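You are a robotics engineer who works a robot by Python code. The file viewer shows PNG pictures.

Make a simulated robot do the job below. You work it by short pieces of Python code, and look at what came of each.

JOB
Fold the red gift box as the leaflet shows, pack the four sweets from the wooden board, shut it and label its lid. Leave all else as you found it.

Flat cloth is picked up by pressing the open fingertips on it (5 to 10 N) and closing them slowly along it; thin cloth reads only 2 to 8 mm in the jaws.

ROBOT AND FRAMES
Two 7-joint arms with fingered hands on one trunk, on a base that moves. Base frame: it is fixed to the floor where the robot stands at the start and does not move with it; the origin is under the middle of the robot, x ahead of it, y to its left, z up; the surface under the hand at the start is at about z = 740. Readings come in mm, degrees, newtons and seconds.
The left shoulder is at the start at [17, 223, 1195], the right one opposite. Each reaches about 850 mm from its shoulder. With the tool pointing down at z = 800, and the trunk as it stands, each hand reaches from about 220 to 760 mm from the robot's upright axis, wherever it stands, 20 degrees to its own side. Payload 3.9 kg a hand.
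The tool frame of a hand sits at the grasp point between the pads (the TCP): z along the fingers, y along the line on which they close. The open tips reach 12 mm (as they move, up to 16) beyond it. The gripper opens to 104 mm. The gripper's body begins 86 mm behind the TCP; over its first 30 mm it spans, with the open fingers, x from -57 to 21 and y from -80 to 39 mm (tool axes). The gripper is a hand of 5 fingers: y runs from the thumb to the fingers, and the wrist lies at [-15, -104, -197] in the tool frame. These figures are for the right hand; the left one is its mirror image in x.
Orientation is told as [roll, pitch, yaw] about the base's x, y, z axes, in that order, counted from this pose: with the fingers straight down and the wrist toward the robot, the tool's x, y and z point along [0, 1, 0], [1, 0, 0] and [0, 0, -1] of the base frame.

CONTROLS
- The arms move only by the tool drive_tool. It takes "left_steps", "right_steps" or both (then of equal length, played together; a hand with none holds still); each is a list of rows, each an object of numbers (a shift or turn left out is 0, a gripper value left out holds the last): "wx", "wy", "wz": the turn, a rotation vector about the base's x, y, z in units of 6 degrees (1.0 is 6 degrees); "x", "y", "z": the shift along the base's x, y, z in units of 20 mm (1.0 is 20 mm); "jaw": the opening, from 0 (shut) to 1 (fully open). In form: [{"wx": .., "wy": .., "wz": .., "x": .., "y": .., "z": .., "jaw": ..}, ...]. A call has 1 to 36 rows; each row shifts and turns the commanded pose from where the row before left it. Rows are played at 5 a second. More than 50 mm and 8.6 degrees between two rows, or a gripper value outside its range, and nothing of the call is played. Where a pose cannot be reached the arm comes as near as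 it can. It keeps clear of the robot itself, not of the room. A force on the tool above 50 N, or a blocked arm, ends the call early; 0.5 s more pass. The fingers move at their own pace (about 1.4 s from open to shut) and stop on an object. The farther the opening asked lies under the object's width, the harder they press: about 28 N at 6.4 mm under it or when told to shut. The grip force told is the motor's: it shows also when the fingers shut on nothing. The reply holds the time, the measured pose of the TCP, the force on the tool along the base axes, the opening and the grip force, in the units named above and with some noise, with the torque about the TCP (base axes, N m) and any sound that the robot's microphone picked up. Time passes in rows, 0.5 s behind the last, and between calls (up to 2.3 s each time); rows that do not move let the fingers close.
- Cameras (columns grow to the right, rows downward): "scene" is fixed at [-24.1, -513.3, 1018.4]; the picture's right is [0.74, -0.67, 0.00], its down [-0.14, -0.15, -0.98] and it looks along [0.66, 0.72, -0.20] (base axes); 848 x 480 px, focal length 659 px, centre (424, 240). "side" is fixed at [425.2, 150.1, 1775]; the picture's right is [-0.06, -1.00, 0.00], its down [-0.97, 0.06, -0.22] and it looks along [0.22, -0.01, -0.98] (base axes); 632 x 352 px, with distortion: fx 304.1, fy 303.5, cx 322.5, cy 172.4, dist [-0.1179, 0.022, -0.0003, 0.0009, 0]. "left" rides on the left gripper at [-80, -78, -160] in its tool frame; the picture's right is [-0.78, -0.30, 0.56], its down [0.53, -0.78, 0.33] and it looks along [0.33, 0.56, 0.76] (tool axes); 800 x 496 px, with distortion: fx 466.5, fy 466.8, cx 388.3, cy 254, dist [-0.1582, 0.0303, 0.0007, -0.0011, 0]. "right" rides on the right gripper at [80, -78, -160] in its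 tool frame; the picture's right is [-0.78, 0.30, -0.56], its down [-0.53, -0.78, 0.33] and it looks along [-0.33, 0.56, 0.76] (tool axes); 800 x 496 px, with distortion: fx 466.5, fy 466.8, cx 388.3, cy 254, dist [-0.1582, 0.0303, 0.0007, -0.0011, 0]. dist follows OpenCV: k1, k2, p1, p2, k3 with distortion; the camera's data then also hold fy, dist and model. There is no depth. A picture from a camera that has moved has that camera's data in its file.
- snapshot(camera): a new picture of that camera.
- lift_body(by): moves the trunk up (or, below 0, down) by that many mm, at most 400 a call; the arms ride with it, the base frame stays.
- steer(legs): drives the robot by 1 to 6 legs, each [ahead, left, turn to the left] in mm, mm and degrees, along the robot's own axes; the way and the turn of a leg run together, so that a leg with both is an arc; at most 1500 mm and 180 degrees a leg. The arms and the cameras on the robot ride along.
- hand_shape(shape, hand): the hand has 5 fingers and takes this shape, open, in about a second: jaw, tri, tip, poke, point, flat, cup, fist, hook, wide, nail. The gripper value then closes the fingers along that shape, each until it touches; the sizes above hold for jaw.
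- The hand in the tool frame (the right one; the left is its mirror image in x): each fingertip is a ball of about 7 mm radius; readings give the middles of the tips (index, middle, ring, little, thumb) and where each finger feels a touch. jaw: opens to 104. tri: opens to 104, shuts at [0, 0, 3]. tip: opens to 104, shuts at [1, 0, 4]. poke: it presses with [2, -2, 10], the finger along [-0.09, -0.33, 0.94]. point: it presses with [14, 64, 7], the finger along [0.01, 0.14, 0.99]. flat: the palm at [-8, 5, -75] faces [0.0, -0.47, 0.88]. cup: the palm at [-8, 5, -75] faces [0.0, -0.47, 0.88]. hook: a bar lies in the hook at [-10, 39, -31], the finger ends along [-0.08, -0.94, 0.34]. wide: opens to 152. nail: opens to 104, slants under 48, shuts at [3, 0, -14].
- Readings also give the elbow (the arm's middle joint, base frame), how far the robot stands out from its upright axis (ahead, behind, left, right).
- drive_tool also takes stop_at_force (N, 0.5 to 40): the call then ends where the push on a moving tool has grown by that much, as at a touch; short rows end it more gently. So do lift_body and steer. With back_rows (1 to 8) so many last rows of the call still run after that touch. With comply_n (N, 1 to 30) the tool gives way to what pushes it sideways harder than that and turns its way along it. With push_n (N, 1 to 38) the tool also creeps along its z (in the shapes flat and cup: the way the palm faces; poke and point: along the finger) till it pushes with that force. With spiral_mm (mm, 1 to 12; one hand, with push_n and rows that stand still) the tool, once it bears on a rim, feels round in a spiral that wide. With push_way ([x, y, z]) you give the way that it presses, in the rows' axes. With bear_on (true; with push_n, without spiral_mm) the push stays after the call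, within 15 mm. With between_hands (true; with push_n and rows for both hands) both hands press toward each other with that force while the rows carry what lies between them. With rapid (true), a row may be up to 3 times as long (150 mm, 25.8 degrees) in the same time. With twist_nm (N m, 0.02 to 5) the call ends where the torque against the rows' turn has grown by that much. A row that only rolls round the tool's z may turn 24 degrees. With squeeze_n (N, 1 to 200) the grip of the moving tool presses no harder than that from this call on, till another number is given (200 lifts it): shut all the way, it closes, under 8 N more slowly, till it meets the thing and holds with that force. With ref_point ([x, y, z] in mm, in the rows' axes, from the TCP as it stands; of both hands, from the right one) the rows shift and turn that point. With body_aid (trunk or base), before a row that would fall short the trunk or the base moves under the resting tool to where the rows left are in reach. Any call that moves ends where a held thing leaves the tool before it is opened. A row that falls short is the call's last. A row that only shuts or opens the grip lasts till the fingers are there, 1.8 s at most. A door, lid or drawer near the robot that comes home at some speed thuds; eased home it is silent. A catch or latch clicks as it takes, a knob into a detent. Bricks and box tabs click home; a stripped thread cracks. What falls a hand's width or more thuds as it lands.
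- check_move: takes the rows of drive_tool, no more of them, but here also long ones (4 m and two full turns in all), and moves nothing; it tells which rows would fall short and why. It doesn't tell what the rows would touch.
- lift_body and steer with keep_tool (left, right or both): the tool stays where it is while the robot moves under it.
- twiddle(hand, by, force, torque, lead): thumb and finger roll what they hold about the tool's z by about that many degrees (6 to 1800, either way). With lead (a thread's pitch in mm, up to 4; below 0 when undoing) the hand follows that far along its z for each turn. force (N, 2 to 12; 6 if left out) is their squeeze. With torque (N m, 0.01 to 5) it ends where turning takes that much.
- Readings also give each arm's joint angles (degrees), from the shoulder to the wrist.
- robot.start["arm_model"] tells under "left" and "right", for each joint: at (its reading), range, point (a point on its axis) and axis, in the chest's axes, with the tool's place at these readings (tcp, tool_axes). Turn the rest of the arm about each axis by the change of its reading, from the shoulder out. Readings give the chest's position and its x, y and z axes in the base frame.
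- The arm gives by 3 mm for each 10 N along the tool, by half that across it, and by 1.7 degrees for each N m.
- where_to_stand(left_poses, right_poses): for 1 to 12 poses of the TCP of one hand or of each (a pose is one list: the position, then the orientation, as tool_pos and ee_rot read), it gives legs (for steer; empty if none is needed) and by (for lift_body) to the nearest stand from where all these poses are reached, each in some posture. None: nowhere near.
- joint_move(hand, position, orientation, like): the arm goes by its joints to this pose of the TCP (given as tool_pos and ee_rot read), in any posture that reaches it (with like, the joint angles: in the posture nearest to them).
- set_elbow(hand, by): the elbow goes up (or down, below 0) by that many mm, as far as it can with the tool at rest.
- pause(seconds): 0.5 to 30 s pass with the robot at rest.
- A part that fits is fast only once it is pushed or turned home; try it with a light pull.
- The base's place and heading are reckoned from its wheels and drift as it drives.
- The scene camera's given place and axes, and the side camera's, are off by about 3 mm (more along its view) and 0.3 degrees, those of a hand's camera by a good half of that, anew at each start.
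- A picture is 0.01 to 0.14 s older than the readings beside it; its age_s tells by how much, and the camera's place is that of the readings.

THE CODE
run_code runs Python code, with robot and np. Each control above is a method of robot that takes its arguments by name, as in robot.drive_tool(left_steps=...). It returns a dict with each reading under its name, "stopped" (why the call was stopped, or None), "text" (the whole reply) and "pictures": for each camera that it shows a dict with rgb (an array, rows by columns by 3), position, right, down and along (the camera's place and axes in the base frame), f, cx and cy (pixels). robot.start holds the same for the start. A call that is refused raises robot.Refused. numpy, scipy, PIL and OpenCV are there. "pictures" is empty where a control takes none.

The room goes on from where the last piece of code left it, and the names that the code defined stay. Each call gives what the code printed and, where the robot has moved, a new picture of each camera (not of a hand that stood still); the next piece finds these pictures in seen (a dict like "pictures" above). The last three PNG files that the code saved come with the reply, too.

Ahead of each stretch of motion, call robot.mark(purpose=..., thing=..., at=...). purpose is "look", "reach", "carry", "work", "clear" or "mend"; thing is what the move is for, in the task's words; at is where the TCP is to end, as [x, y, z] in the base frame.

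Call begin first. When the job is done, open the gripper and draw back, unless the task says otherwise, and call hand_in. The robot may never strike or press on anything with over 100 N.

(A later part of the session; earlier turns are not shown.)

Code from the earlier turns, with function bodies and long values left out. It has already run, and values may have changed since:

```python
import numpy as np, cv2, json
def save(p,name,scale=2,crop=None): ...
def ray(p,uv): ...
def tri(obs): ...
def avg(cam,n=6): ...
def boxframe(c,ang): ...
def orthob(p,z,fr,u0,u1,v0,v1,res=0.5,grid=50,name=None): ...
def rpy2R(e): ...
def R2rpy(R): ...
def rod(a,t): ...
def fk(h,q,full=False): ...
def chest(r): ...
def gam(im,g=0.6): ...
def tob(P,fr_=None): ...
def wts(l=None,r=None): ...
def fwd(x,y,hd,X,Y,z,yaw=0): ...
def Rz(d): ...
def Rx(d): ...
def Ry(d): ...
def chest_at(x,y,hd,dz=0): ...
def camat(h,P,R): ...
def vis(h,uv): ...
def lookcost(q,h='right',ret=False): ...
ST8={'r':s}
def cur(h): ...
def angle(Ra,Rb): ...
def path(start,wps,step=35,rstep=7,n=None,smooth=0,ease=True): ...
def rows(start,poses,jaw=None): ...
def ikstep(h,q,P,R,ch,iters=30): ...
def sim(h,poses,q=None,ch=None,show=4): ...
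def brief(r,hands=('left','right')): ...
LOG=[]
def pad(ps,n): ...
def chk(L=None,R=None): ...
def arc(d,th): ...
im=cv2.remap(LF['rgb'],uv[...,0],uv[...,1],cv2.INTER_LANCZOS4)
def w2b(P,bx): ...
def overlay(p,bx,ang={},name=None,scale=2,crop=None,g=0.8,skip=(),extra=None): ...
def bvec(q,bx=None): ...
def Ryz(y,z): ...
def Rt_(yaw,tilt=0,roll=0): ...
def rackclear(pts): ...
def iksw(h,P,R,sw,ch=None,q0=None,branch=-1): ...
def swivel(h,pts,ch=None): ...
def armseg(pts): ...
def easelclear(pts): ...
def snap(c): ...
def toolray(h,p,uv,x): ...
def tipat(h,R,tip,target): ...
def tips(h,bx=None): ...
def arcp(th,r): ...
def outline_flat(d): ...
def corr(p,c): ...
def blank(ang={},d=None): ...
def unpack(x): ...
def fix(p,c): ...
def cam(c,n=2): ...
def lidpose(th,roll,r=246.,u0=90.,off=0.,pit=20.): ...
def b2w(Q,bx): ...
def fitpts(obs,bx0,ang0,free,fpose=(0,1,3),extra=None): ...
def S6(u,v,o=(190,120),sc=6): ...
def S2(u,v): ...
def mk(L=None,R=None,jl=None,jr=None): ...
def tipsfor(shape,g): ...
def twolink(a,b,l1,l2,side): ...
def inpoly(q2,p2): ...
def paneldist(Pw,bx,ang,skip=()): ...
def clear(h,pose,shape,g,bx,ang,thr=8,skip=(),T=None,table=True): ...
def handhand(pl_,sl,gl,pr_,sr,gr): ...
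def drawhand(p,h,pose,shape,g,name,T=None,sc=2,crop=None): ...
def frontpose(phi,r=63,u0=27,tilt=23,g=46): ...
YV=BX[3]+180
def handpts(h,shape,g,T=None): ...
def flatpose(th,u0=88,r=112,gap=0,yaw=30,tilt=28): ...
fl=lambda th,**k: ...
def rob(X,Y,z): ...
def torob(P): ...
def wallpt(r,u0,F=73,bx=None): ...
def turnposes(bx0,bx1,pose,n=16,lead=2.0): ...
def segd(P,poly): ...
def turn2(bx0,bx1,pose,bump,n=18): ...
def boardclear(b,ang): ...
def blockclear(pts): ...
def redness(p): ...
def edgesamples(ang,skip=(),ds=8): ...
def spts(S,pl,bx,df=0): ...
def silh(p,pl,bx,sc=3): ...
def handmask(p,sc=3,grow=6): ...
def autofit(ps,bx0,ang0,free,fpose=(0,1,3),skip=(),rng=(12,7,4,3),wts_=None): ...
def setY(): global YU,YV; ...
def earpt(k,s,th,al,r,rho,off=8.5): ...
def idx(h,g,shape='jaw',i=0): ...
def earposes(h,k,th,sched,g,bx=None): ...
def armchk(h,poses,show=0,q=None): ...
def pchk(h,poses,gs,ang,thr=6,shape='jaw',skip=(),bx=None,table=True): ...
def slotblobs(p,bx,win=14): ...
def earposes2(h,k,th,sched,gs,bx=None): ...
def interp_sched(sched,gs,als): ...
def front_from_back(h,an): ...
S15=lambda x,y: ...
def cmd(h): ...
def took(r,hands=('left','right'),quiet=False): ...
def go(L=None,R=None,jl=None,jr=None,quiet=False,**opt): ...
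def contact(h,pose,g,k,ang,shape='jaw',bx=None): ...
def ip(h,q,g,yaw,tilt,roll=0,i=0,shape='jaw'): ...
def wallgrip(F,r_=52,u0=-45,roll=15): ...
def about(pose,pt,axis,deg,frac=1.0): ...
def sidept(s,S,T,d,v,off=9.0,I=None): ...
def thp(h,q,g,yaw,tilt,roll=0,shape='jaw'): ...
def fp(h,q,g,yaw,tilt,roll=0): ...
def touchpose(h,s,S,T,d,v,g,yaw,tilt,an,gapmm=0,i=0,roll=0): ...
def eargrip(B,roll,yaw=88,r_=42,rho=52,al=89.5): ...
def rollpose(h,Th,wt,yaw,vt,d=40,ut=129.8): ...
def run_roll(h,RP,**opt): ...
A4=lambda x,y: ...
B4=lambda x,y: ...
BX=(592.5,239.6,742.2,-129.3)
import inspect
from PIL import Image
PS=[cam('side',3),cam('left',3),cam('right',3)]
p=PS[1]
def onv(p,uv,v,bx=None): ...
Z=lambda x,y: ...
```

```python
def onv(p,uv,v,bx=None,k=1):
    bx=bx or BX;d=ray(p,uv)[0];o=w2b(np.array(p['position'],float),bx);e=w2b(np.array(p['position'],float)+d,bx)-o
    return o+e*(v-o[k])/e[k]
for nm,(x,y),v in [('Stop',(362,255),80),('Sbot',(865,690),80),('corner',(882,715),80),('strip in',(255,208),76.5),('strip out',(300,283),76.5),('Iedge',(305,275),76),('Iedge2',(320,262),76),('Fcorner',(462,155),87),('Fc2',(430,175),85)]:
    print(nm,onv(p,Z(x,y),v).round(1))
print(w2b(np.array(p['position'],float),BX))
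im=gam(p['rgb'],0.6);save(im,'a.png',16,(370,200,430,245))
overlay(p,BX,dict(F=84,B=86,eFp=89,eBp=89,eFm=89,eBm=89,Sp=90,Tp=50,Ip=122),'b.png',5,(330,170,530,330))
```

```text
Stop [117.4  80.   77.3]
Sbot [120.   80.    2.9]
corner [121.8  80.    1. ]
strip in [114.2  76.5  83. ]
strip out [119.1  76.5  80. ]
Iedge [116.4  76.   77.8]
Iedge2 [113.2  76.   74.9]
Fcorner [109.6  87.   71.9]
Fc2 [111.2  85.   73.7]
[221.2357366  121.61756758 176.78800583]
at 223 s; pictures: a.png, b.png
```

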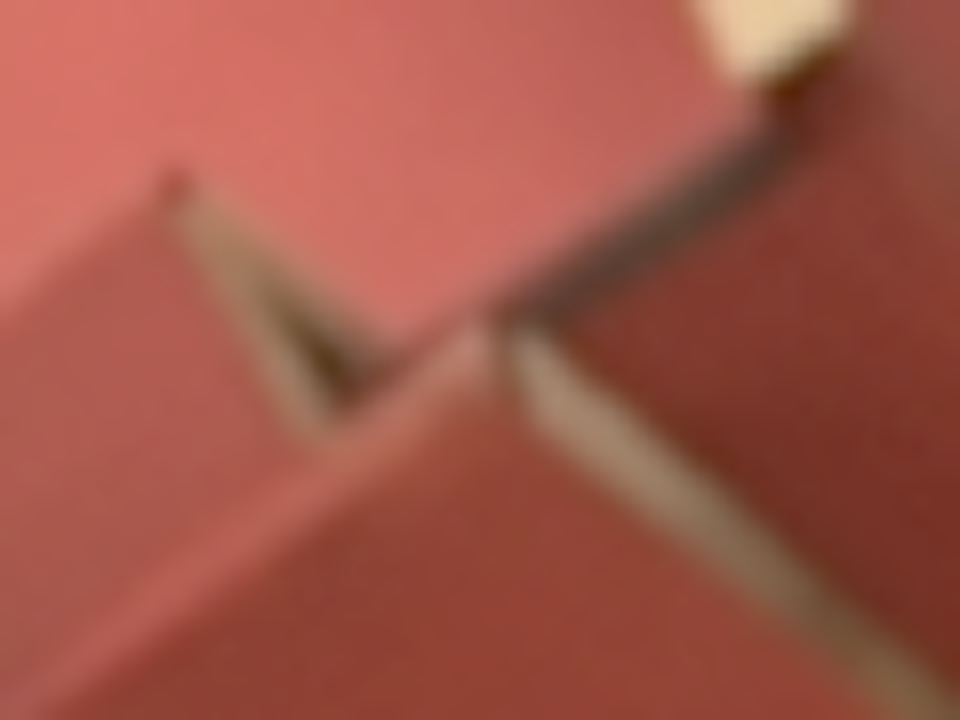

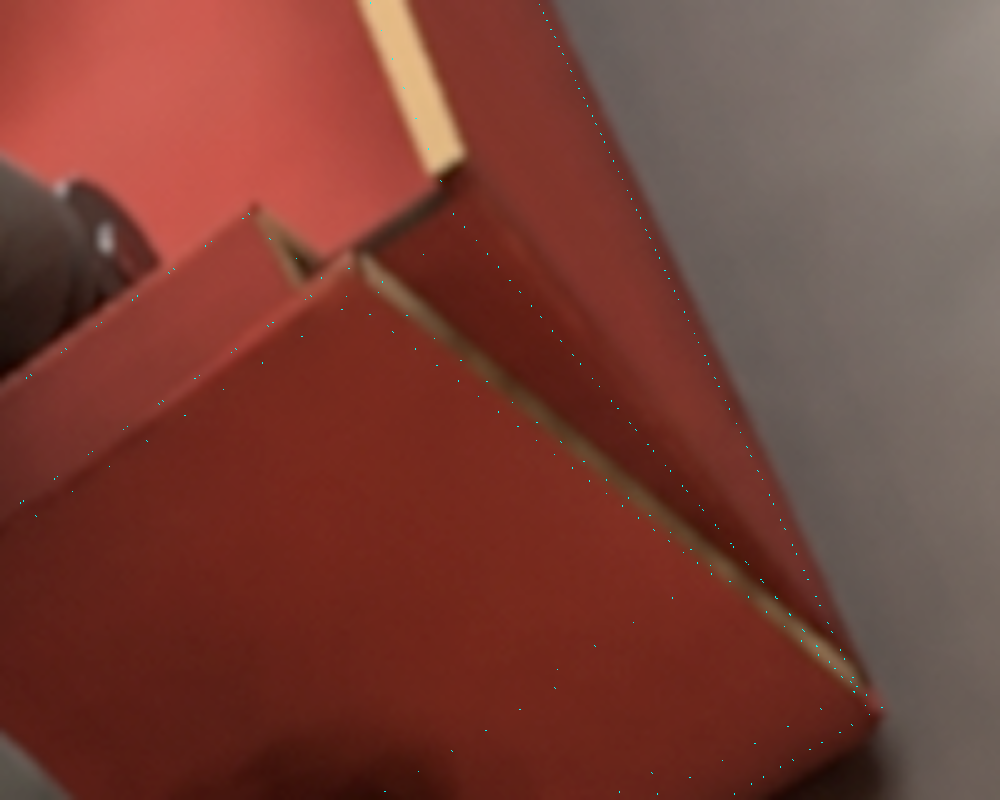

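```python
p0=cmd('left');print(p0[0],R2rpy(p0[1]),cur('left')[0])
V=bvec([0,1,0]);U=bvec([1,0,0]);print(U,V)
hp=b2w([121,0,0],BX)
for sg in (1,-1):
    q=about(p0,hp,V,sg*6);print(sg,w2b(q[0],BX).round(1),R2rpy(q[1]))
o=armchk('left',[p0])
for d in (6,12,18):
    q=about(p0,hp,V,d);print(d,w2b(q[0],BX).round(1),np.round(R2rpy(q[1]),1));o=armchk('left',path(p0,[q],n=4))
```

```text
[471.1 288.2 772.2] [  0.2  -7.6 -39.2] [471.1 288.2 772.2]
[-0.77384021  0.63338087  0.        ] [-0.63338087 -0.77384021  0.        ]
1 [127.8  39.3  29.4] [  0.18924562 -13.5999907  -39.198019  ]
-1 [121.6  39.3  30.2] [  0.21045692  -1.60000905 -39.20083979]
left err 0.0 rack 171 easel 747 block 463 qend [ 42.  24. -52.  54. -85.  68.  90.] elbow [ 224.  342. 1047.]
6 [127.8  39.3  29.4] [  0.2 -13.6 -39.2]
left err 0.0 rack 171 easel 751 block 463 qend [ 41.  23. -49.  49. -80.  71.  82.] elbow [ 223.  337. 1044.]
12 [130.9  39.3  28.6] [  0.2 -19.6 -39.2]
left err 0.0 rack 172 easel 754 block 460 qend [ 41.  22. -46.  41. -75.  75.  74.] elbow [ 226.  328. 1043.]
18 [133.8  39.3  27.4] [  0.2 -25.6 -39.2]
left err 0.1 rack 172 easel 758 block 452 qend [ 43.  19. -43.  30. -71.  80.  66.] elbow [ 237.  312. 1046.]
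at 223 s; pictures: none, as the robot has not moved
```

```python
for r in LOG[-14:]:
    P=np.array(r['left_tool_pos']);R=rpy2R(r['left_ee_rot']);T=np.array(r['left_fingertips']);Tb=w2b(P+T@R.T,BX)
    F=np.array(r['left_wrist_force']);Fr=np.array(r['right_wrist_force'])
    print(r['time'],w2b(P,BX).round(1),r['left_ee_rot'],'g',r['left_finger_gap'],r['left_finger_force'],'y',T[:,1],'idx',Tb[0].round(1),'th',Tb[4].round(1),'F',np.round([F@U,F@V,F[2]],1),'Fr',np.round([Fr@U,Fr@V,Fr[2]],1),r['stopped'])
```

```text
196.7 [136.5  59.4  99.5] [0.1, -37.1, -5.8] g 67.8 0.1 y [ 40.8  40.9  42.1  43.8 -42.3] idx [103.9  45.7 121.2] th [163.   77.1  71.6] F [ 1.  -0.2  0.6] Fr [-1.2  0.3 22. ] None
198.7 [109.3  46.7  79.3] [0.2, -39.1, -22.6] g 56.7 0.0 y [ 35.3  35.5  37.   38.1 -37.1] idx [78.7 43.6 98.1] th [135.   54.6  53.7] F [ 2.2 -1.   2.8] Fr [-2.1  0.6 22.2] None
203.7 [109.8  43.5  78.7] [-0.3, -39.0, -22.3] g 57.1 0.0 y [ 35.8  35.6  37.   38.1 -37.1] idx [79.2 39.7 98.1] th [135.6  51.6  53.1] F [1.8 0.2 3.4] Fr [-0.5 -0.2  0.2] None
205.3 [109.1  44.5  78.3] [-0.3, -38.9, -22.3] g 57.0 0.0 y [ 35.8  36.   37.   38.1 -37.1] idx [78.5 40.7 97.7] th [134.9  52.6  52.7] F [1.4 0.9 2.6] Fr [ 0.5 -0.3 -0.4] None
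206.2 [109.1  44.   78. ] [-0.2, -38.9, -22.2] g 57.7 0.1 y [ 35.8  36.   37.   38.1 -37.1] idx [78.5 40.2 97.4] th [134.9  52.2  52.4] F [ 1.3 -0.2  3.4] Fr [0.3 0.5 0.6] None
208.9 [108.7  44.4  78.2] [-0.2, -38.9, -22.2] g 57.3 0.0 y [ 36.   35.1  37.   38.1 -37.1] idx [78.5 39.7 98.1] th [134.5  52.5  52.6] F [ 1.5 -1.   3. ] Fr [0.6 0.9 1.4] None
210.7 [106.2  41.8  57.3] [-0.2, -12.3, -36.7] g 40.0 5.1 y [ 26.9  27.9  29.1  25.5 -25.7] idx [78.7 46.8 58.7] th [130.7  42.5  48.9] F [-0.1 -0.3  0.5] Fr [ 0.   0.3 -0.1] stopped in row 6 (left hand): the held thing left the tool; the commanded pose is now the measured one
212.4 [109.7  41.4  49.2] [0.3, 6.7, -39.2] g 31.0 9.8 y [ 22.2  23.1  24.   19.7 -18.3] idx [88.  47.5 43.2] th [128.1  41.8  49.2] F [-5.  -1.2 10.1] Fr [ 0.4 -0.5  0.1] None
213.3 [109.9  41.5  49.2] [0.4, 6.6, -39.2] g 31.0 9.8 y [ 22.2  23.1  23.6  19.7 -18.3] idx [88.2 47.5 43.2] th [128.3  41.9  49.2] F [-5.6 -1.1 10.2] Fr [ 1.  -0.3 -0.6] None
214.2 [109.6  39.9  47.6] [0.4, 3.1, -39.3] g 34.7 0.1 y [ 23.7  25.   25.2  21.4 -21.5] idx [86.2 46.4 42.3] th [131.2  39.9  46.8] F [ 0.3 -0.9  2.6] Fr [ 0.3  0.3 -0.4] None
216.5 [114.5  41.5  48. ] [0.3, 3.2, -39.5] g 23.1 18.6 y [ 20.5  19.9  18.   18.2 -13.2] idx [94.3 47.6 43.3] th [127.8  41.9  46.8] F [-0.9  0.5  0.4] Fr [1.4 0.8 0.1] None
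218.7 [112.9  39.4  31.8] [0.2, 2.0, -38.9] g 40.0 0.0 y [ 28.1  28.1  27.6  29.4 -26.4] idx [84.9 45.3 27.2] th [139.4  39.7  28.7] F [-2.  -1.1  2.2] Fr [-0.1 -0.1  0.8] None
220.6 [121.4  39.8  30.1] [0.2, 2.2, -38.8] g 26.2 28.4 y [22.1 22.4 22.2 23.2 -4. ] idx [99.4 45.2 25.9] th [125.4  39.6  31.1] F [1.5 0.5 0.4] Fr [-0.3 -1.   2. ] None
222.7 [124.7  39.3  30. ] [0.2, -7.6, -39.2] g 21.6 28.2 y [20.1 20.6 20.4 21.2 -3.8] idx [104.3  44.8  28.7] th [128.4  39.6  28.7] F [-1.  -0.2  0.8] Fr [ 0.2 -0.2  2.4] None
at 223 s; pictures: none, as the robot has not moved
```

```python
def rep(h='left',bx=None):
    r=ST8['r'];bx=bx or BX;U=bvec([1,0,0],bx);V=bvec([0,1,0],bx);f=lambda a:np.round([a@U,a@V,a[2]],2)
    for hh in ('left','right'):
        print(hh,'F',f(np.array(r[hh+'_wrist_force'])),'M',f(np.array(r[hh+'_moment'])),'tcp',w2b(cur(hh)[0],bx).round(1))
    print(' y',np.array(r[h+'_fingertips'])[:,1],'tips',tips(h,bx).tolist());print(' touch',r.get(h+'_touch'))
p0=cmd('left');q=about(p0,b2w([121,0,-8],BX),V,7)
robot.mark(purpose='work',thing='left inner wall of the gift box',at=q[0].tolist())
r=go(path(p0,[q],n=3,ease=False)+[q,q]);rep()
```

```text
t 223.8 stopped None
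  left [466.1, 290.6, 771.5] [0.2, -14.2, -39.2] F [2.0, -1.1, -0.1] gap 21.6 gf 27.8 q [41.0, 24.0, -49.0, 49.0, -79.0, 71.0, 82.0]
  > left_mean force: [1.46, -1.54, 0.02]
  > left_touch: [[-5.3, 16.3, 2.6], [10.5, 15.4, 3.2], [27.7, 16.6, -1.2], [41.1, 18.2, -13.5], [-0.3, 0.3, 1.4]]
  > right_mean force: [-1.65, 1.98, 1.58]
  > right_touch: [[8.1, -2.5, 3.8], [-9.8, 0.4, 4.8], -, -, [0.3, -3.6, 2.7]]
  > left joints allow a turn about the tool's z of: [30.0, -60.0]
  > stops so far: 1
left F [-2.24 -0.42 -0.1 ] M [ 0.14 -0.35 -0.35] tcp [130.1  40.6  29.3]
right F [ 1.93 -0.62  0.8 ] M [-0.07  0.05  0.14] tcp [-118.5  -28.9   43.6]
 y [20.  20.6 20.4 21.8 -5.1] tips [[109.7, 46.1, 30.3], [109.4, 29.6, 31.5], [110.5, 12.3, 34.7], [112.0, -1.6, 46.2], [135.0, 40.1, 27.9]]
 touch [[-5.3, 16.3, 2.6], [10.5, 15.4, 3.2], [27.7, 16.6, -1.2], [41.1, 18.2, -13.5], [-0.3, 0.3, 1.4]]
at 224 s; pictures: scene, left, side
```

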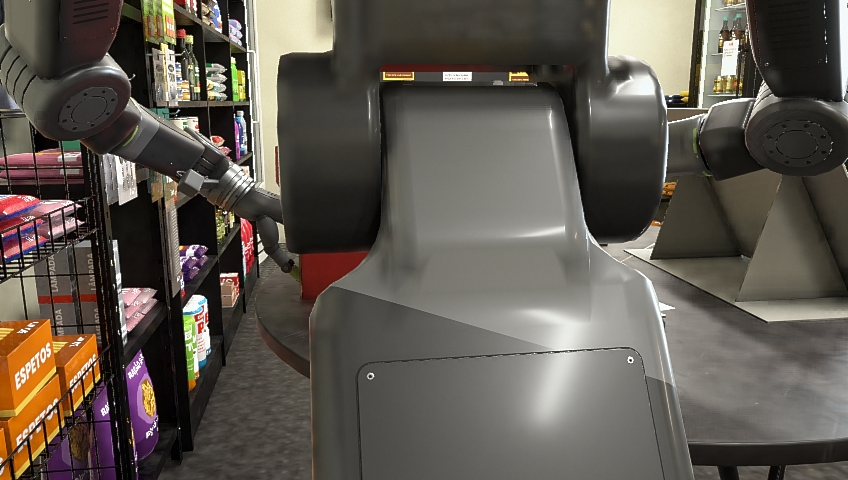

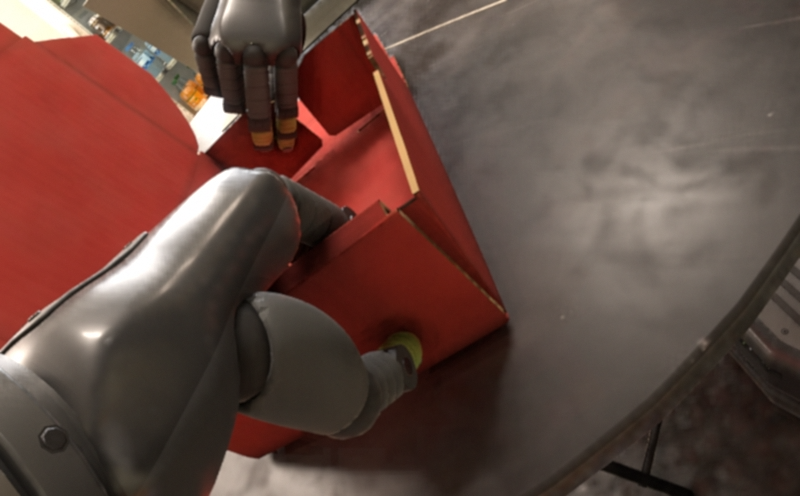

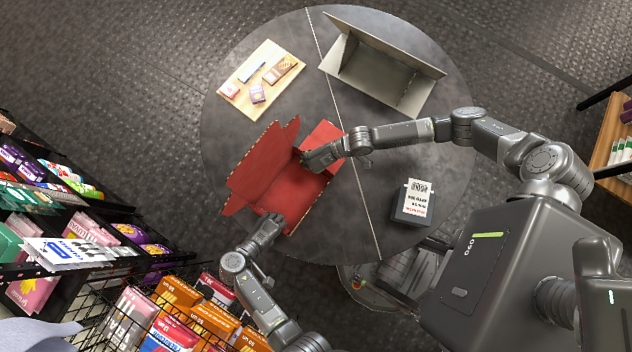

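```python
PS0=PS;PS=[cam('side',3),cam('left',3),cam('right',3)]
save(PS[1],'a.png',5,(340,170,540,330))
A_=dict(F=84,B=86,eFp=89,eBp=89,eFm=89,eBm=89,Sp=90,Tp=50,Ip=122)
overlay(PS[1],BX,A_,'b.png',5,(340,170,540,330))
overlay(PS[2],BX,A_,'c.png',2)
```

```text
at 224 s; pictures: a.png, b.png, c.png
```

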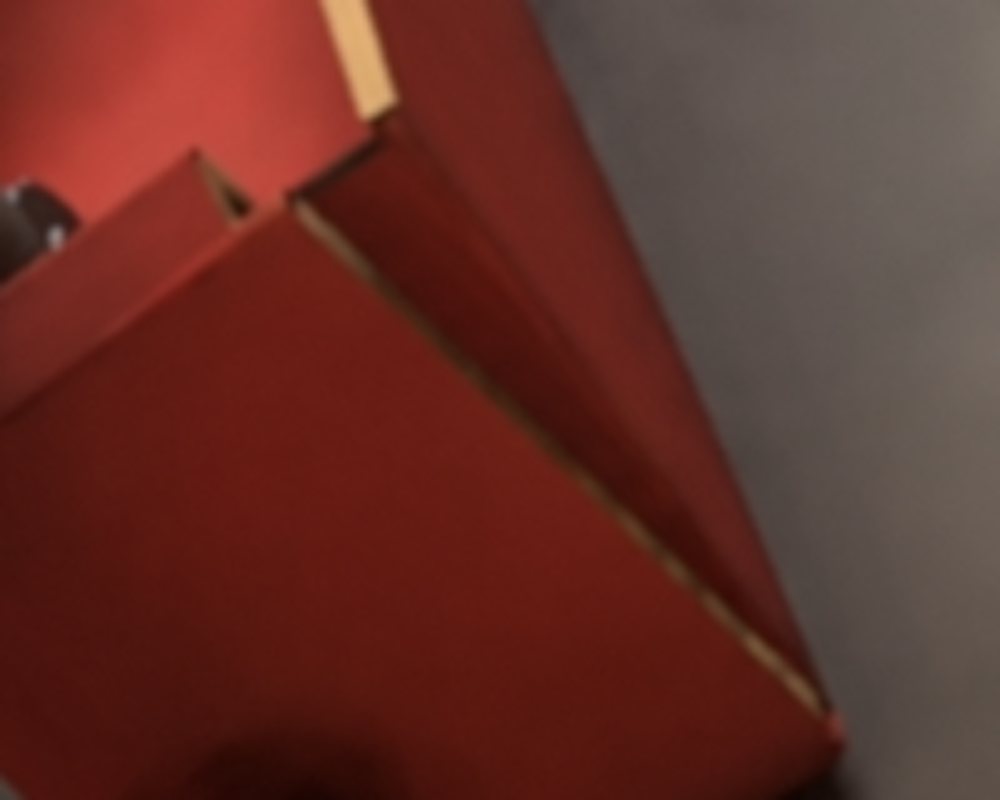

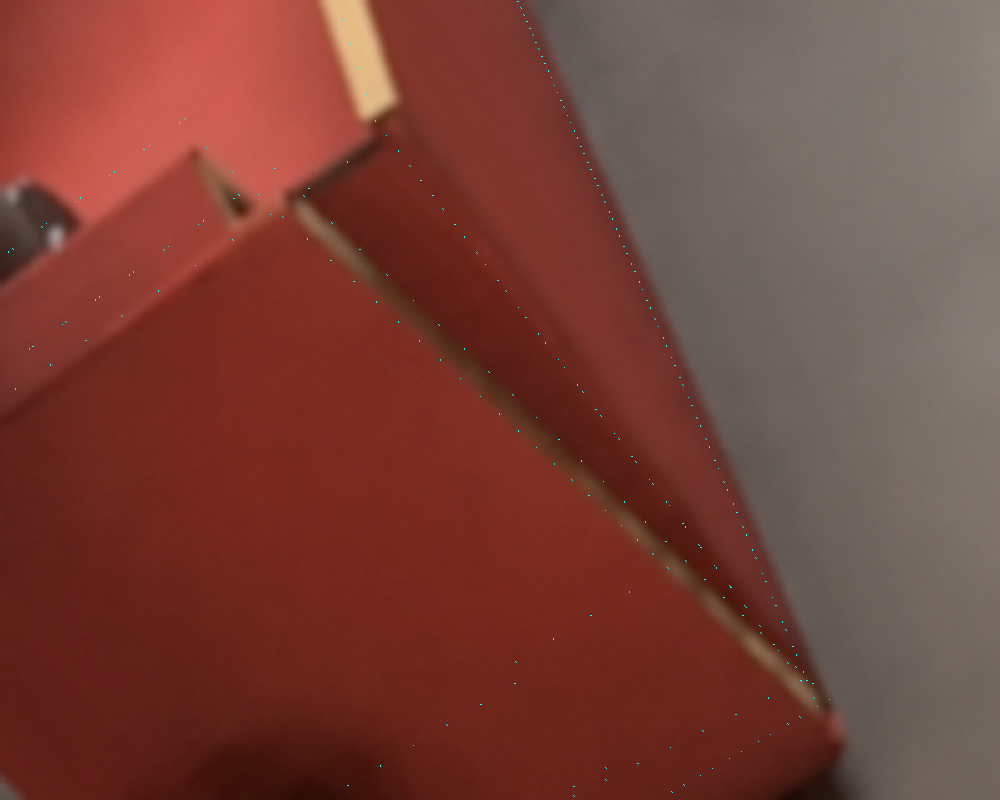

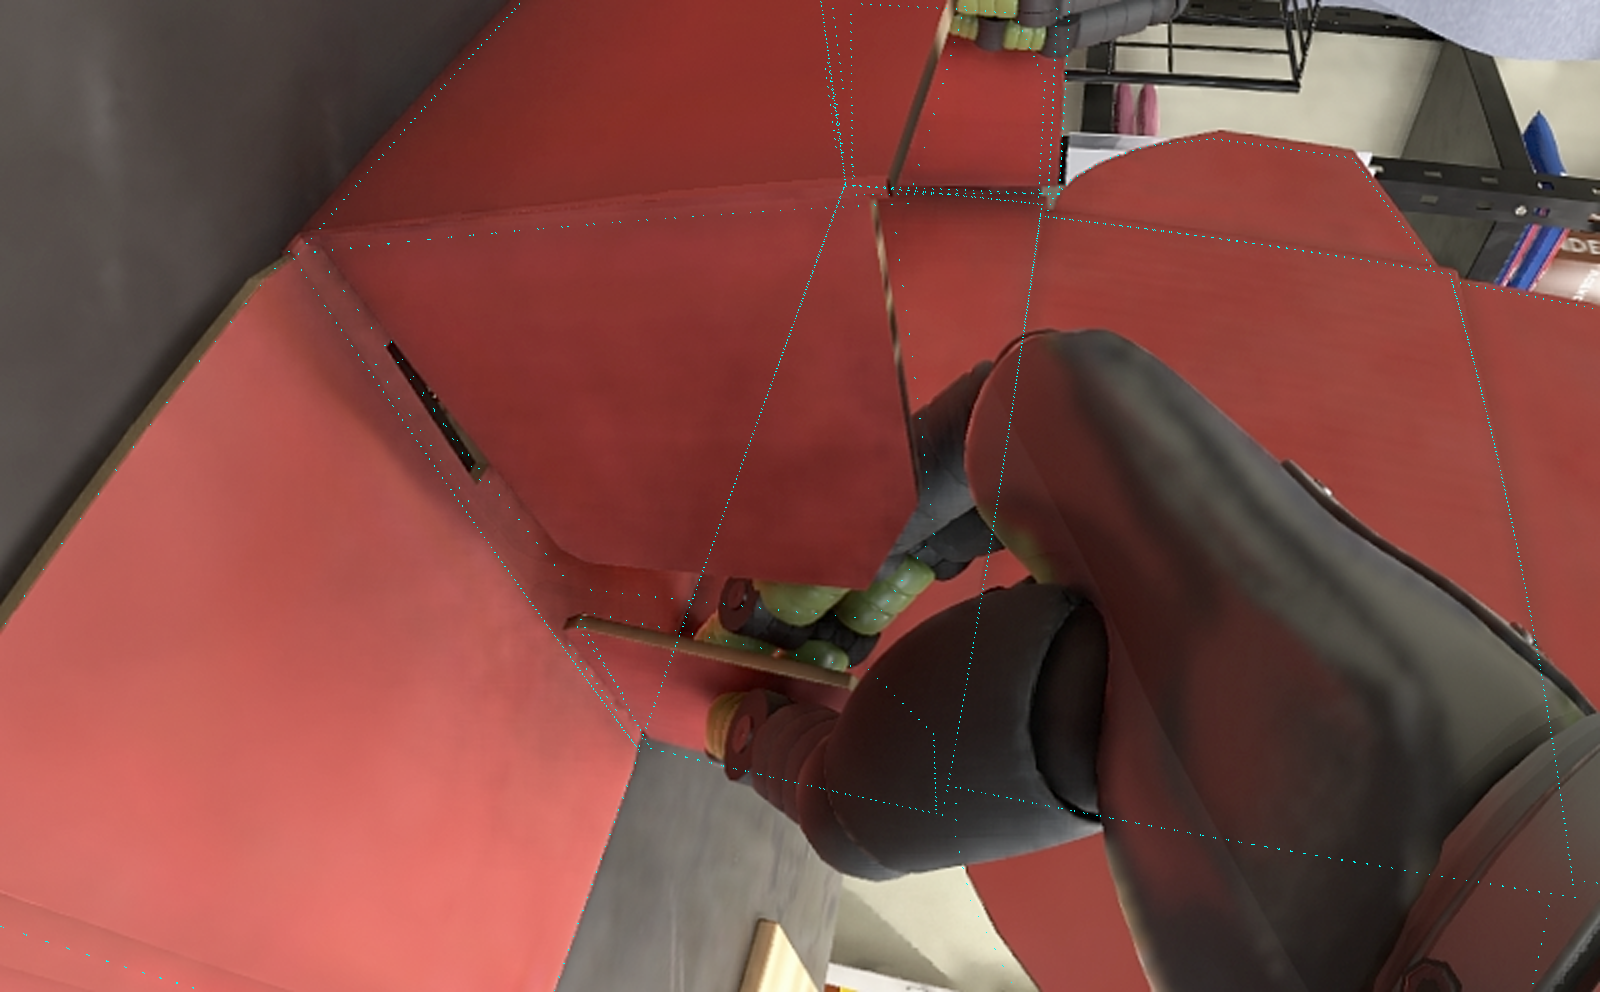

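```python
b0=(BX[0]+5*U[0],BX[1]+5*U[1],BX[2],BX[3])
b,a=autofit(PS,b0,A_,['F','B','L','eBm','eFm'])
b1,a1=autofit(PS[:2],b0,A_,['F','B','L'])
overlay(PS[1],b,a,'a.png',2);overlay(PS[0],b,a,'b.png',5,(180,100,400,330))
```

```text
pose [ 586.9  243.   742.2 -129.4    0.     0. ] {'F': 83.9, 'B': 85.1, 'L': 1.9, 'eBm': 77.1, 'eFm': 180.4} sd [0.3 0.2 0.1 0.3 0.6 0.9 7.8 0.5] n [323, 143, 79] med 0.5
pose [ 586.7  243.3  742.2 -129.3    0.     0. ] {'F': 84.5, 'B': 86.4, 'L': 0.1} sd [0.3 0.2 0.1 0.5 0.6 0.9] n [303, 138] med 0.49
at 224 s; pictures: a.png, b.png
```

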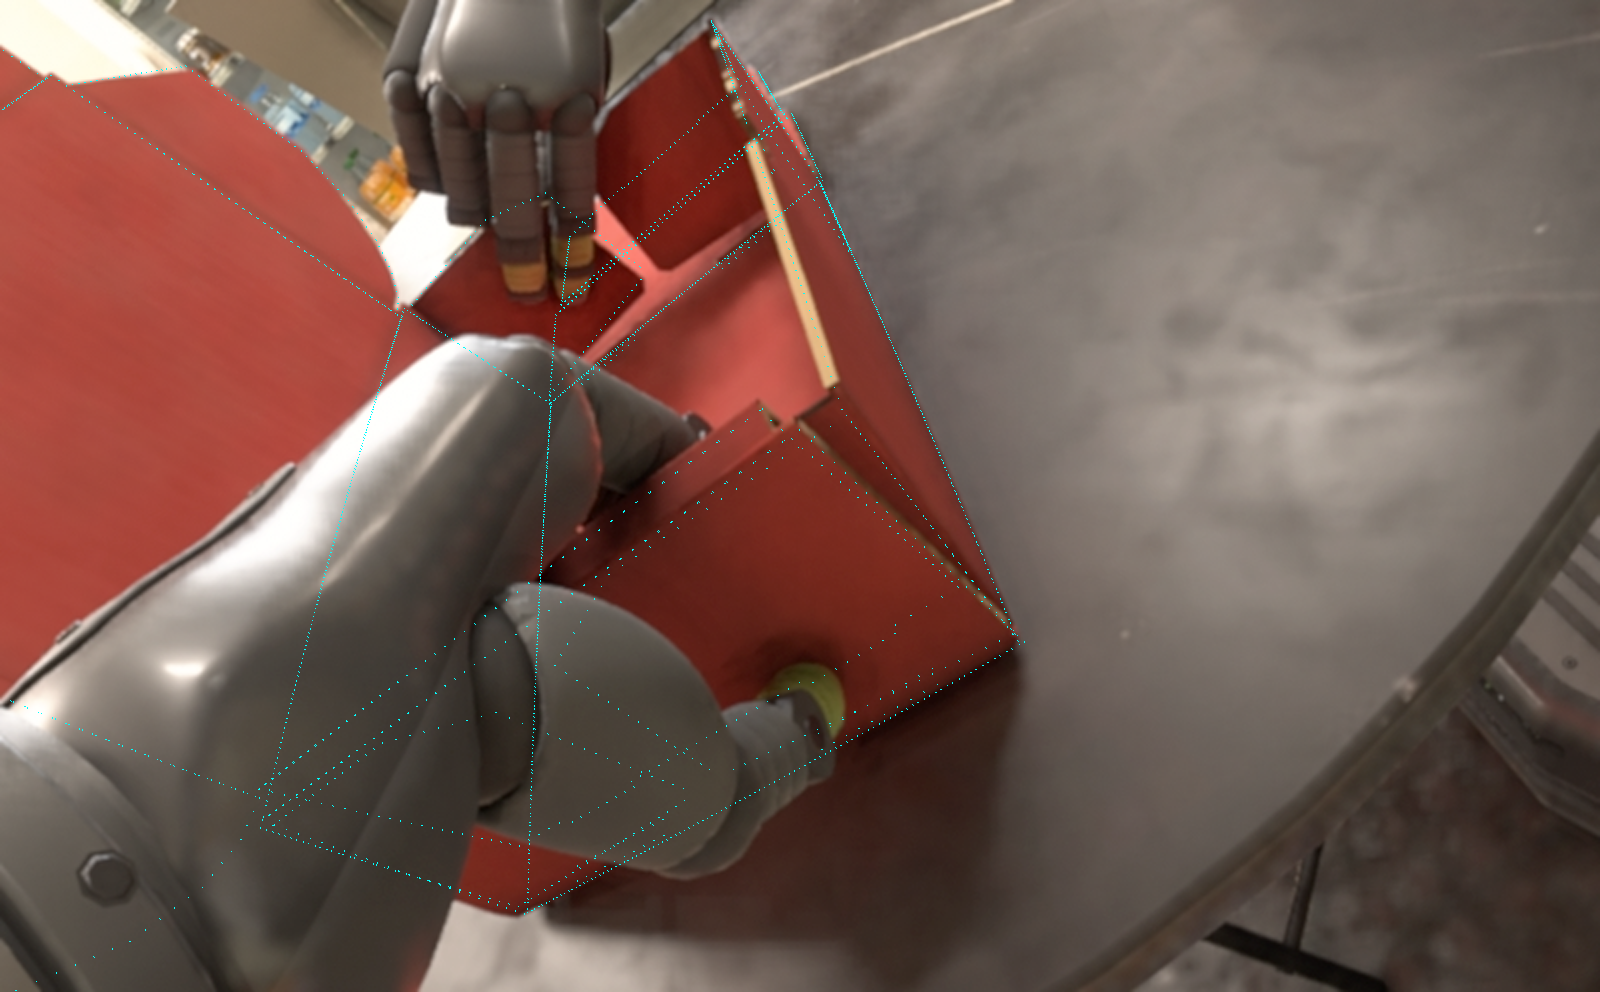

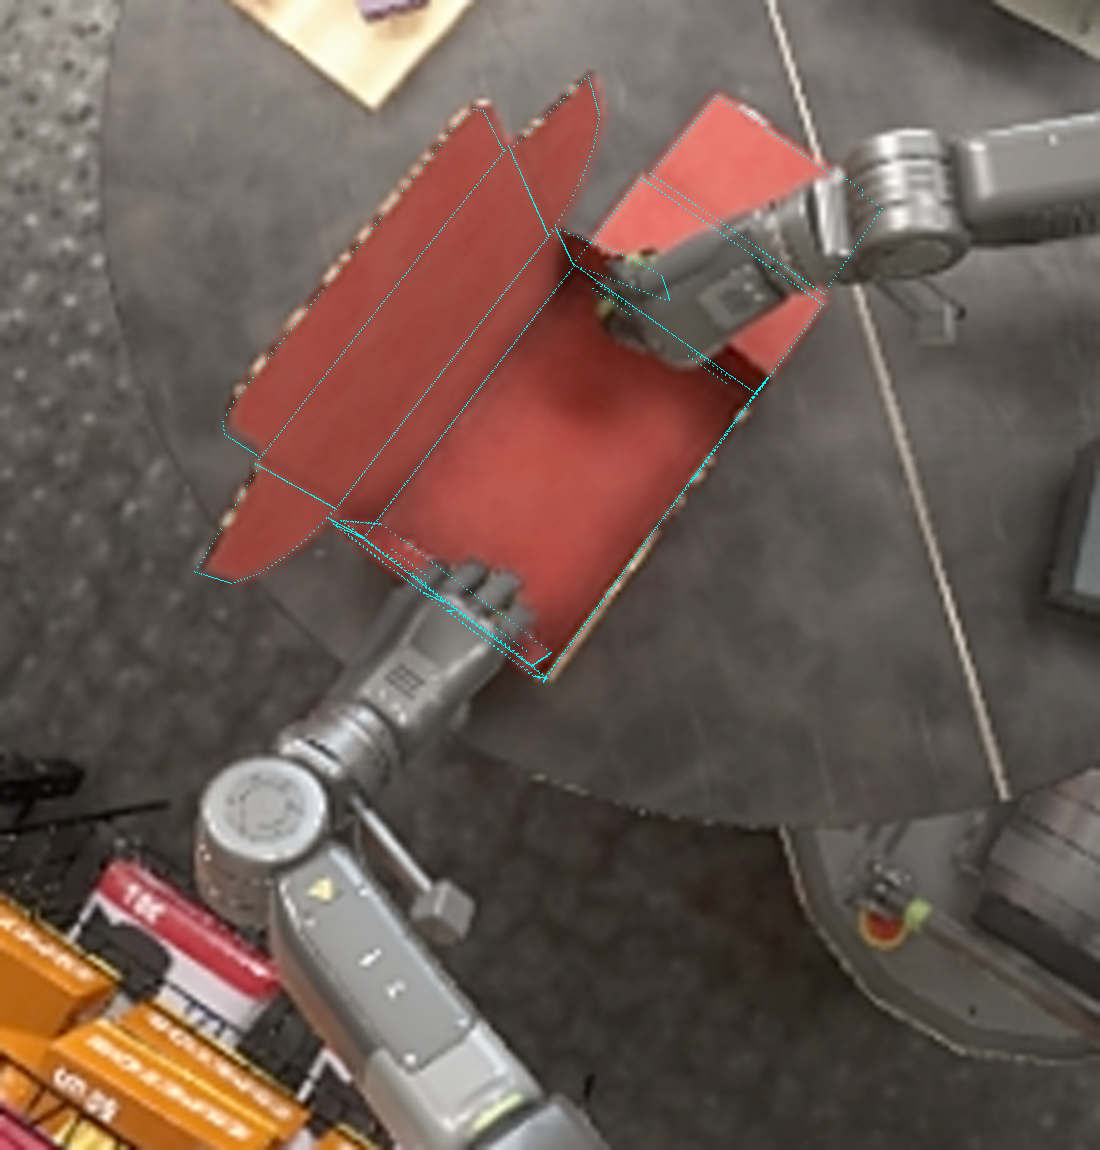

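```python
BX=(586.8,243.2,742.2,-129.3);setY();U=bvec([1,0,0]);V=bvec([0,1,0]);Zv=np.array([0,0,1.])
A_=dict(F=84,B=84,L=1,eFp=89,eBp=89,eFm=89,eBm=84,Sp=91,Tp=50,Ip=122)
r0=cmd('right');print(w2b(r0[0],BX))
hold=(b2w([-5,-15,14],BX),Rt_(YV+40,0,0))
w1=(r0[0]+Zv*58+U*0,r0[1]);w2=(b2w([-60,-18,108],BX),Rt_(YV+62,0,-22));w3=(b2w([-10,-15,70],BX),Rt_(YV+42,0,-3))
PR=[r0,r0]+path(r0,[w1,w2,w3,hold],step=30,rstep=7.5,smooth=1)
JR=[22/104]*6+[0]*(len(PR)-6)
print(len(PR));armchk('right',PR);pchk('right',PR,[22]*7+[0]*(len(PR)-7),A_,shape='tri')
l0=cmd('left');mid=b2w(tips('left')[[0,1,4,4]].mean(0),BX);l1=about(l0,mid,V,-9)
PL=path(l0,[l1],n=3,ease=False)
print([handhand(l1,'jaw',20,p,'tri',0) for p in PR[-5:]])
chk(PL,PR)
```

```text
[-125.57174379  -29.72238439   43.2828764 ]
16
right err 0.0 rack 578 easel 158 block 142 qend [ 24.  -3. -27.  67.  15. -53. -11.] elbow [ 160. -202.  974.]
  right 0 [-126.  -30.   43.] [(6, 'f2', 'eBm')]
  right 1 [-126.  -30.   43.] [(6, 'f2', 'eBm')]
  right 15 [ -5. -15.  14.] [(2, 'f0', 'base'), (2, 'f1', 'base'), (3, 'th', 'base'), (5, 'f0', 'table')]
[(69, 'f3', 'f0'), (58, 'f3', 'f0'), (50, 'f3', 'f0'), (46, 'f3', 'f0'), (45, 'f3', 'f0')]
check: every row is in reach
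left fingertips at the last pose, as now bent (base frame): [[480.0, 274.0, 771.0], [489.0, 287.0, 772.0], [501.0, 300.0, 775.0], [509.0, 311.0, 787.0], [463.0, 294.0, 772.0]]
right fingertips at the last pose, as now bent (base frame): [[591.0, 255.0, 752.0], [608.0, 258.0, 752.0], [624.0, 250.0, 821.0], [636.0, 249.0, 826.0], [600.0, 244.0, 754.0]]
at 224 s; pictures: scene, side
```

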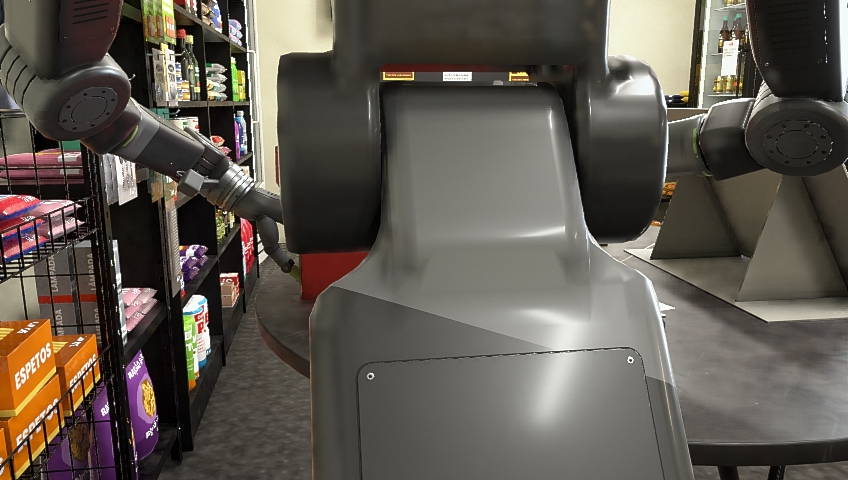

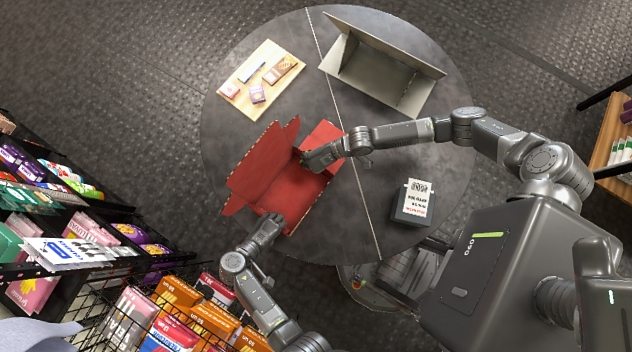

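```python
hold=(b2w([-5,-15,19],BX),Rt_(YV+40,0,0))
PR=[r0,r0]+path(r0,[w1,w2,w3,hold],step=30,rstep=7.5,smooth=1);JR=[22/104]*7+[0]*(len(PR)-7)
robot.mark(purpose='reach',thing='floor of the gift box, to hold it down',at=hold[0].tolist())
r=go(PL,PR,jr=JR);rep()
PS=[cam('side',3),cam('left',3),cam('right',3)]
save(gam(PS[2]['rgb'],0.7),'a.png',2)
```

```text
t 228.1 stopped None
  left [466.8, 290.3, 772.0] [0.2, -5.7, -38.4] F [-0.5, -0.4, 0.3] gap 16.4 gf 28.2 q [42.0, 26.0, -54.0, 57.0, -87.0, 67.0, 93.0]
  right [597.5, 253.1, 760.1] [0.0, 0.2, 90.7] F [1.0, -1.0, 0.3] gap 0.0 gf 28.1 q [28.0, 3.0, -38.0, 68.0, 20.0, -52.0, -1.0]
  > left_touch: [[-6.0, 15.5, 4.0], [11.4, 13.4, 3.0], [26.4, 11.9, -1.4], -, [-1.7, -0.7, 1.9]]
  > left joints allow a turn about the tool's z of: [50.0, -70.0]
  > right joints allow a turn about the tool's z of: [30.0, -60.0]
  > stops so far: 1
left F [0.13 0.63 0.3 ] M [ 0.01 -0.03  0.02] tcp [122.7  39.6  29.8]
right F [-1.41  0.14  0.3 ] M [ 0.01 -0.01 -0.02] tcp [ -2.  -14.4  17.9]
 y [19.4 17.3 16.9 18.1 -4.5] tips [[102.9, 44.2, 27.2], [105.4, 28.2, 28.5], [106.4, 11.8, 32.7], [106.6, -1.5, 44.3], [127.0, 40.9, 27.4]]
 touch [[-6.0, 15.5, 4.0], [11.4, 13.4, 3.0], [26.4, 11.9, -1.4], None, [-1.7, -0.7, 1.9]]
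at 228 s; pictures: scene, right, left, side, a.png
```

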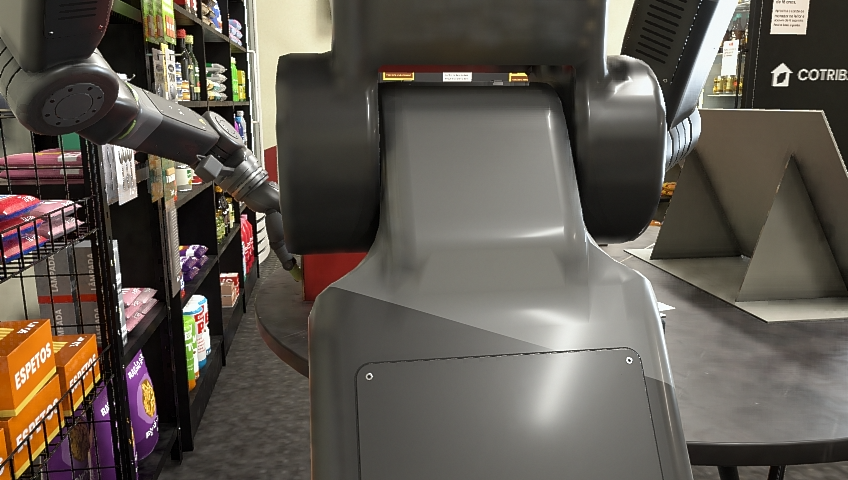

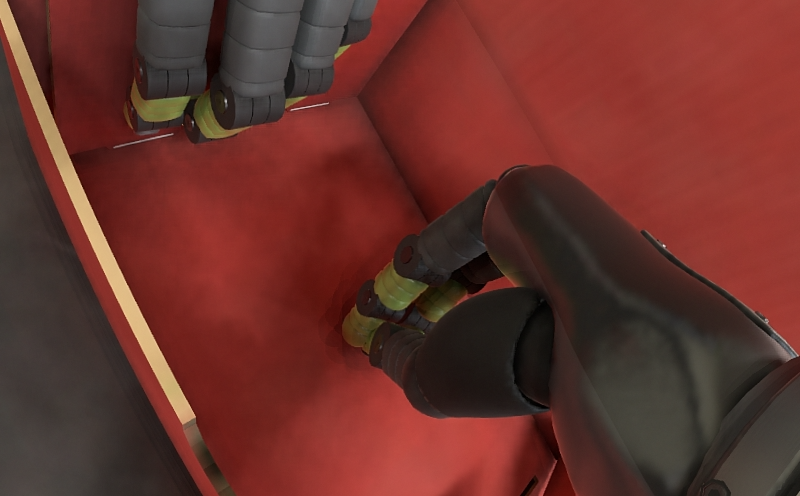

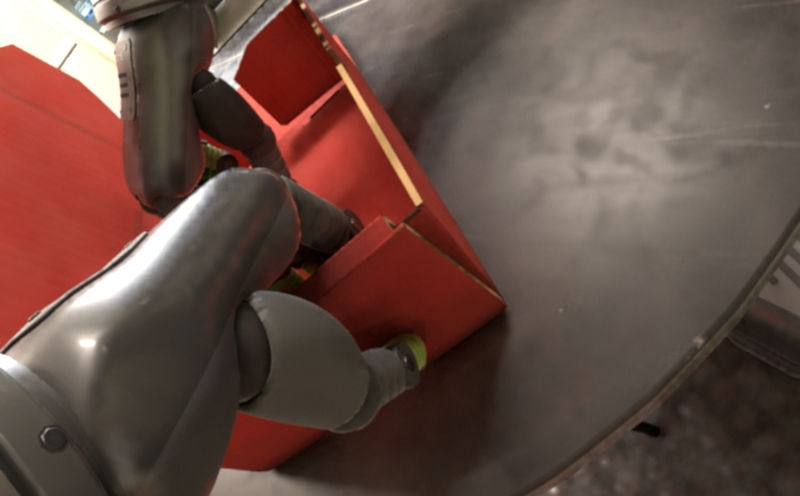

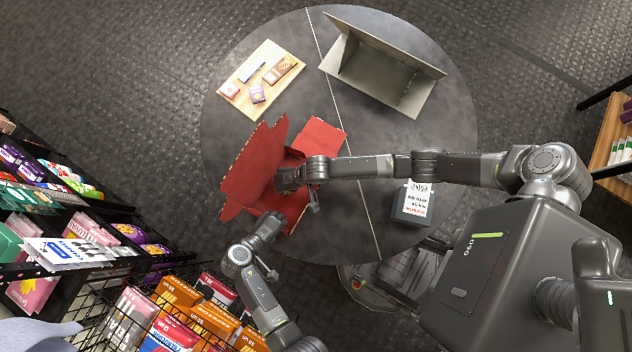

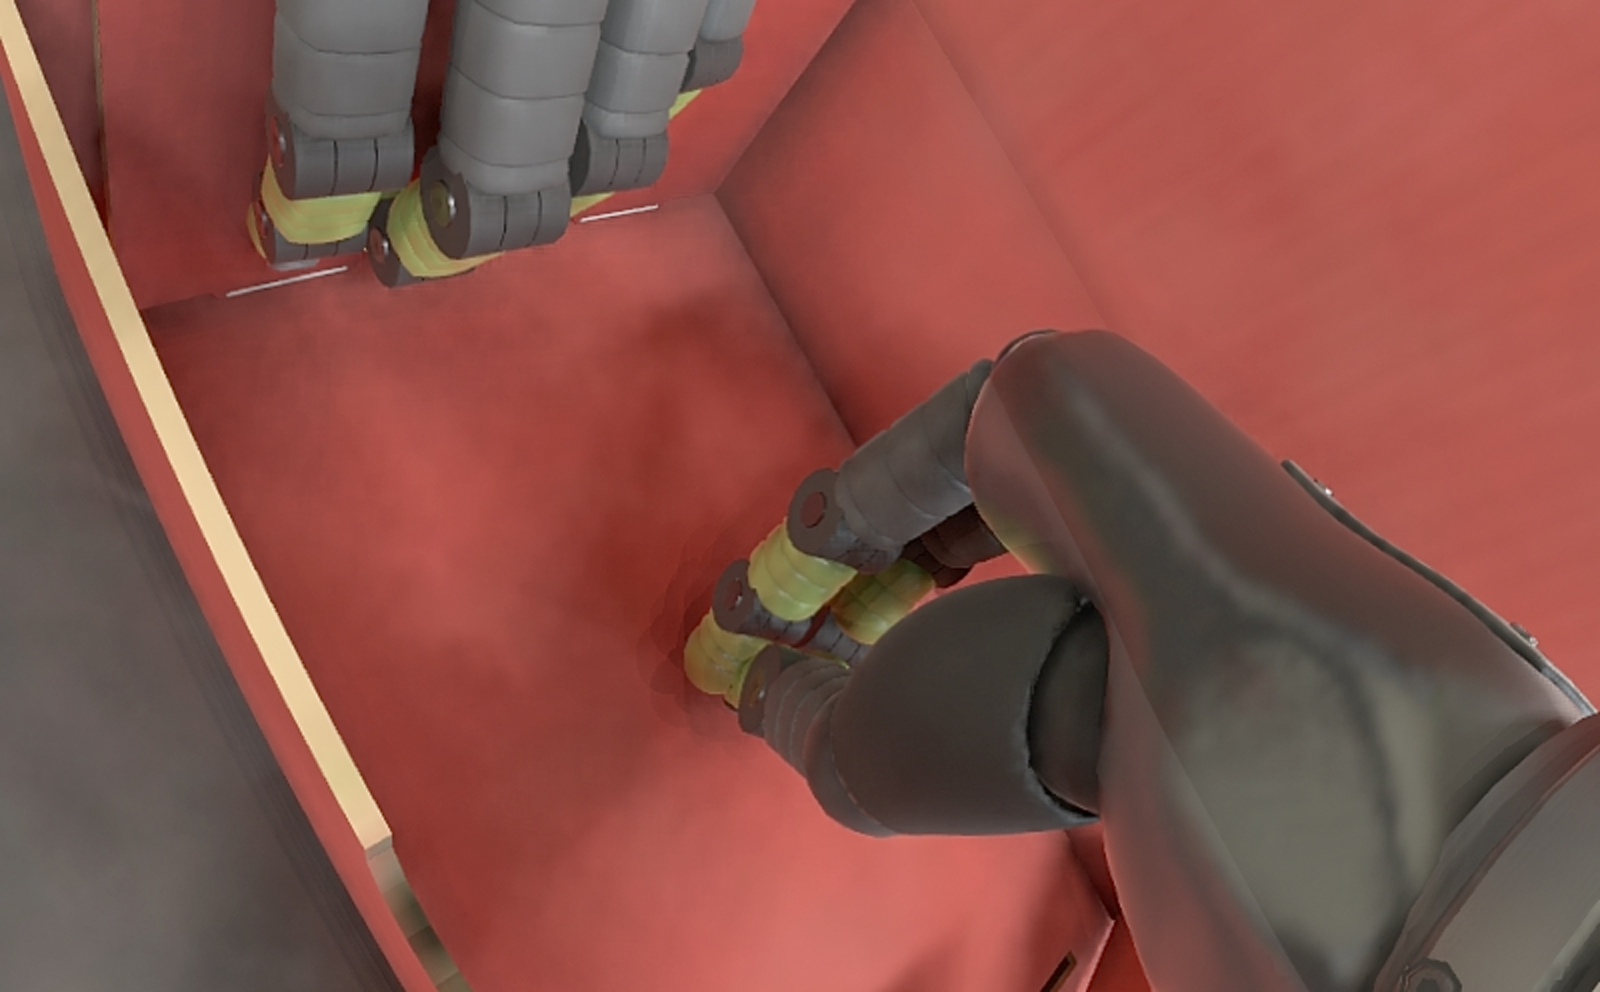

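```python
save(gam(PS[2]['rgb'],0.7),'c.png',5,(40,60,380,200))
for d in (-8,-4):
    c=b2w([120,40,0],BX);bb=list(BX);bb[3]+=d;o=b2w([120,40,0],bb);bb[0]+=c[0]-o[0];bb[1]+=c[1]-o[1]
    b,a=autofit(PS[:2],tuple(bb),A_,['F','B','L'],rng=(16,10,6,4,3))
overlay(PS[2],b,a,'a.png',2);overlay(PS[1],b,a,'b.png',2)
```

```text
pose [ 587.8  239.6  742.2 -134.6    0.     0. ] {'F': 85.6, 'B': 107.9, 'L': -31.1} sd [0.6 1.1 0.6 1.2 2.9 4.2] n [113, 25] med 1.12
pose [ 588.4  256.5  742.2 -123.3    0.     0. ] {'F': 86.3, 'B': 85.5, 'L': 0.2} sd [0.3 0.2 0.1 0.7 0.6 0.9] n [261, 130] med 0.75
at 228 s; pictures: c.png, a.png, b.png
```

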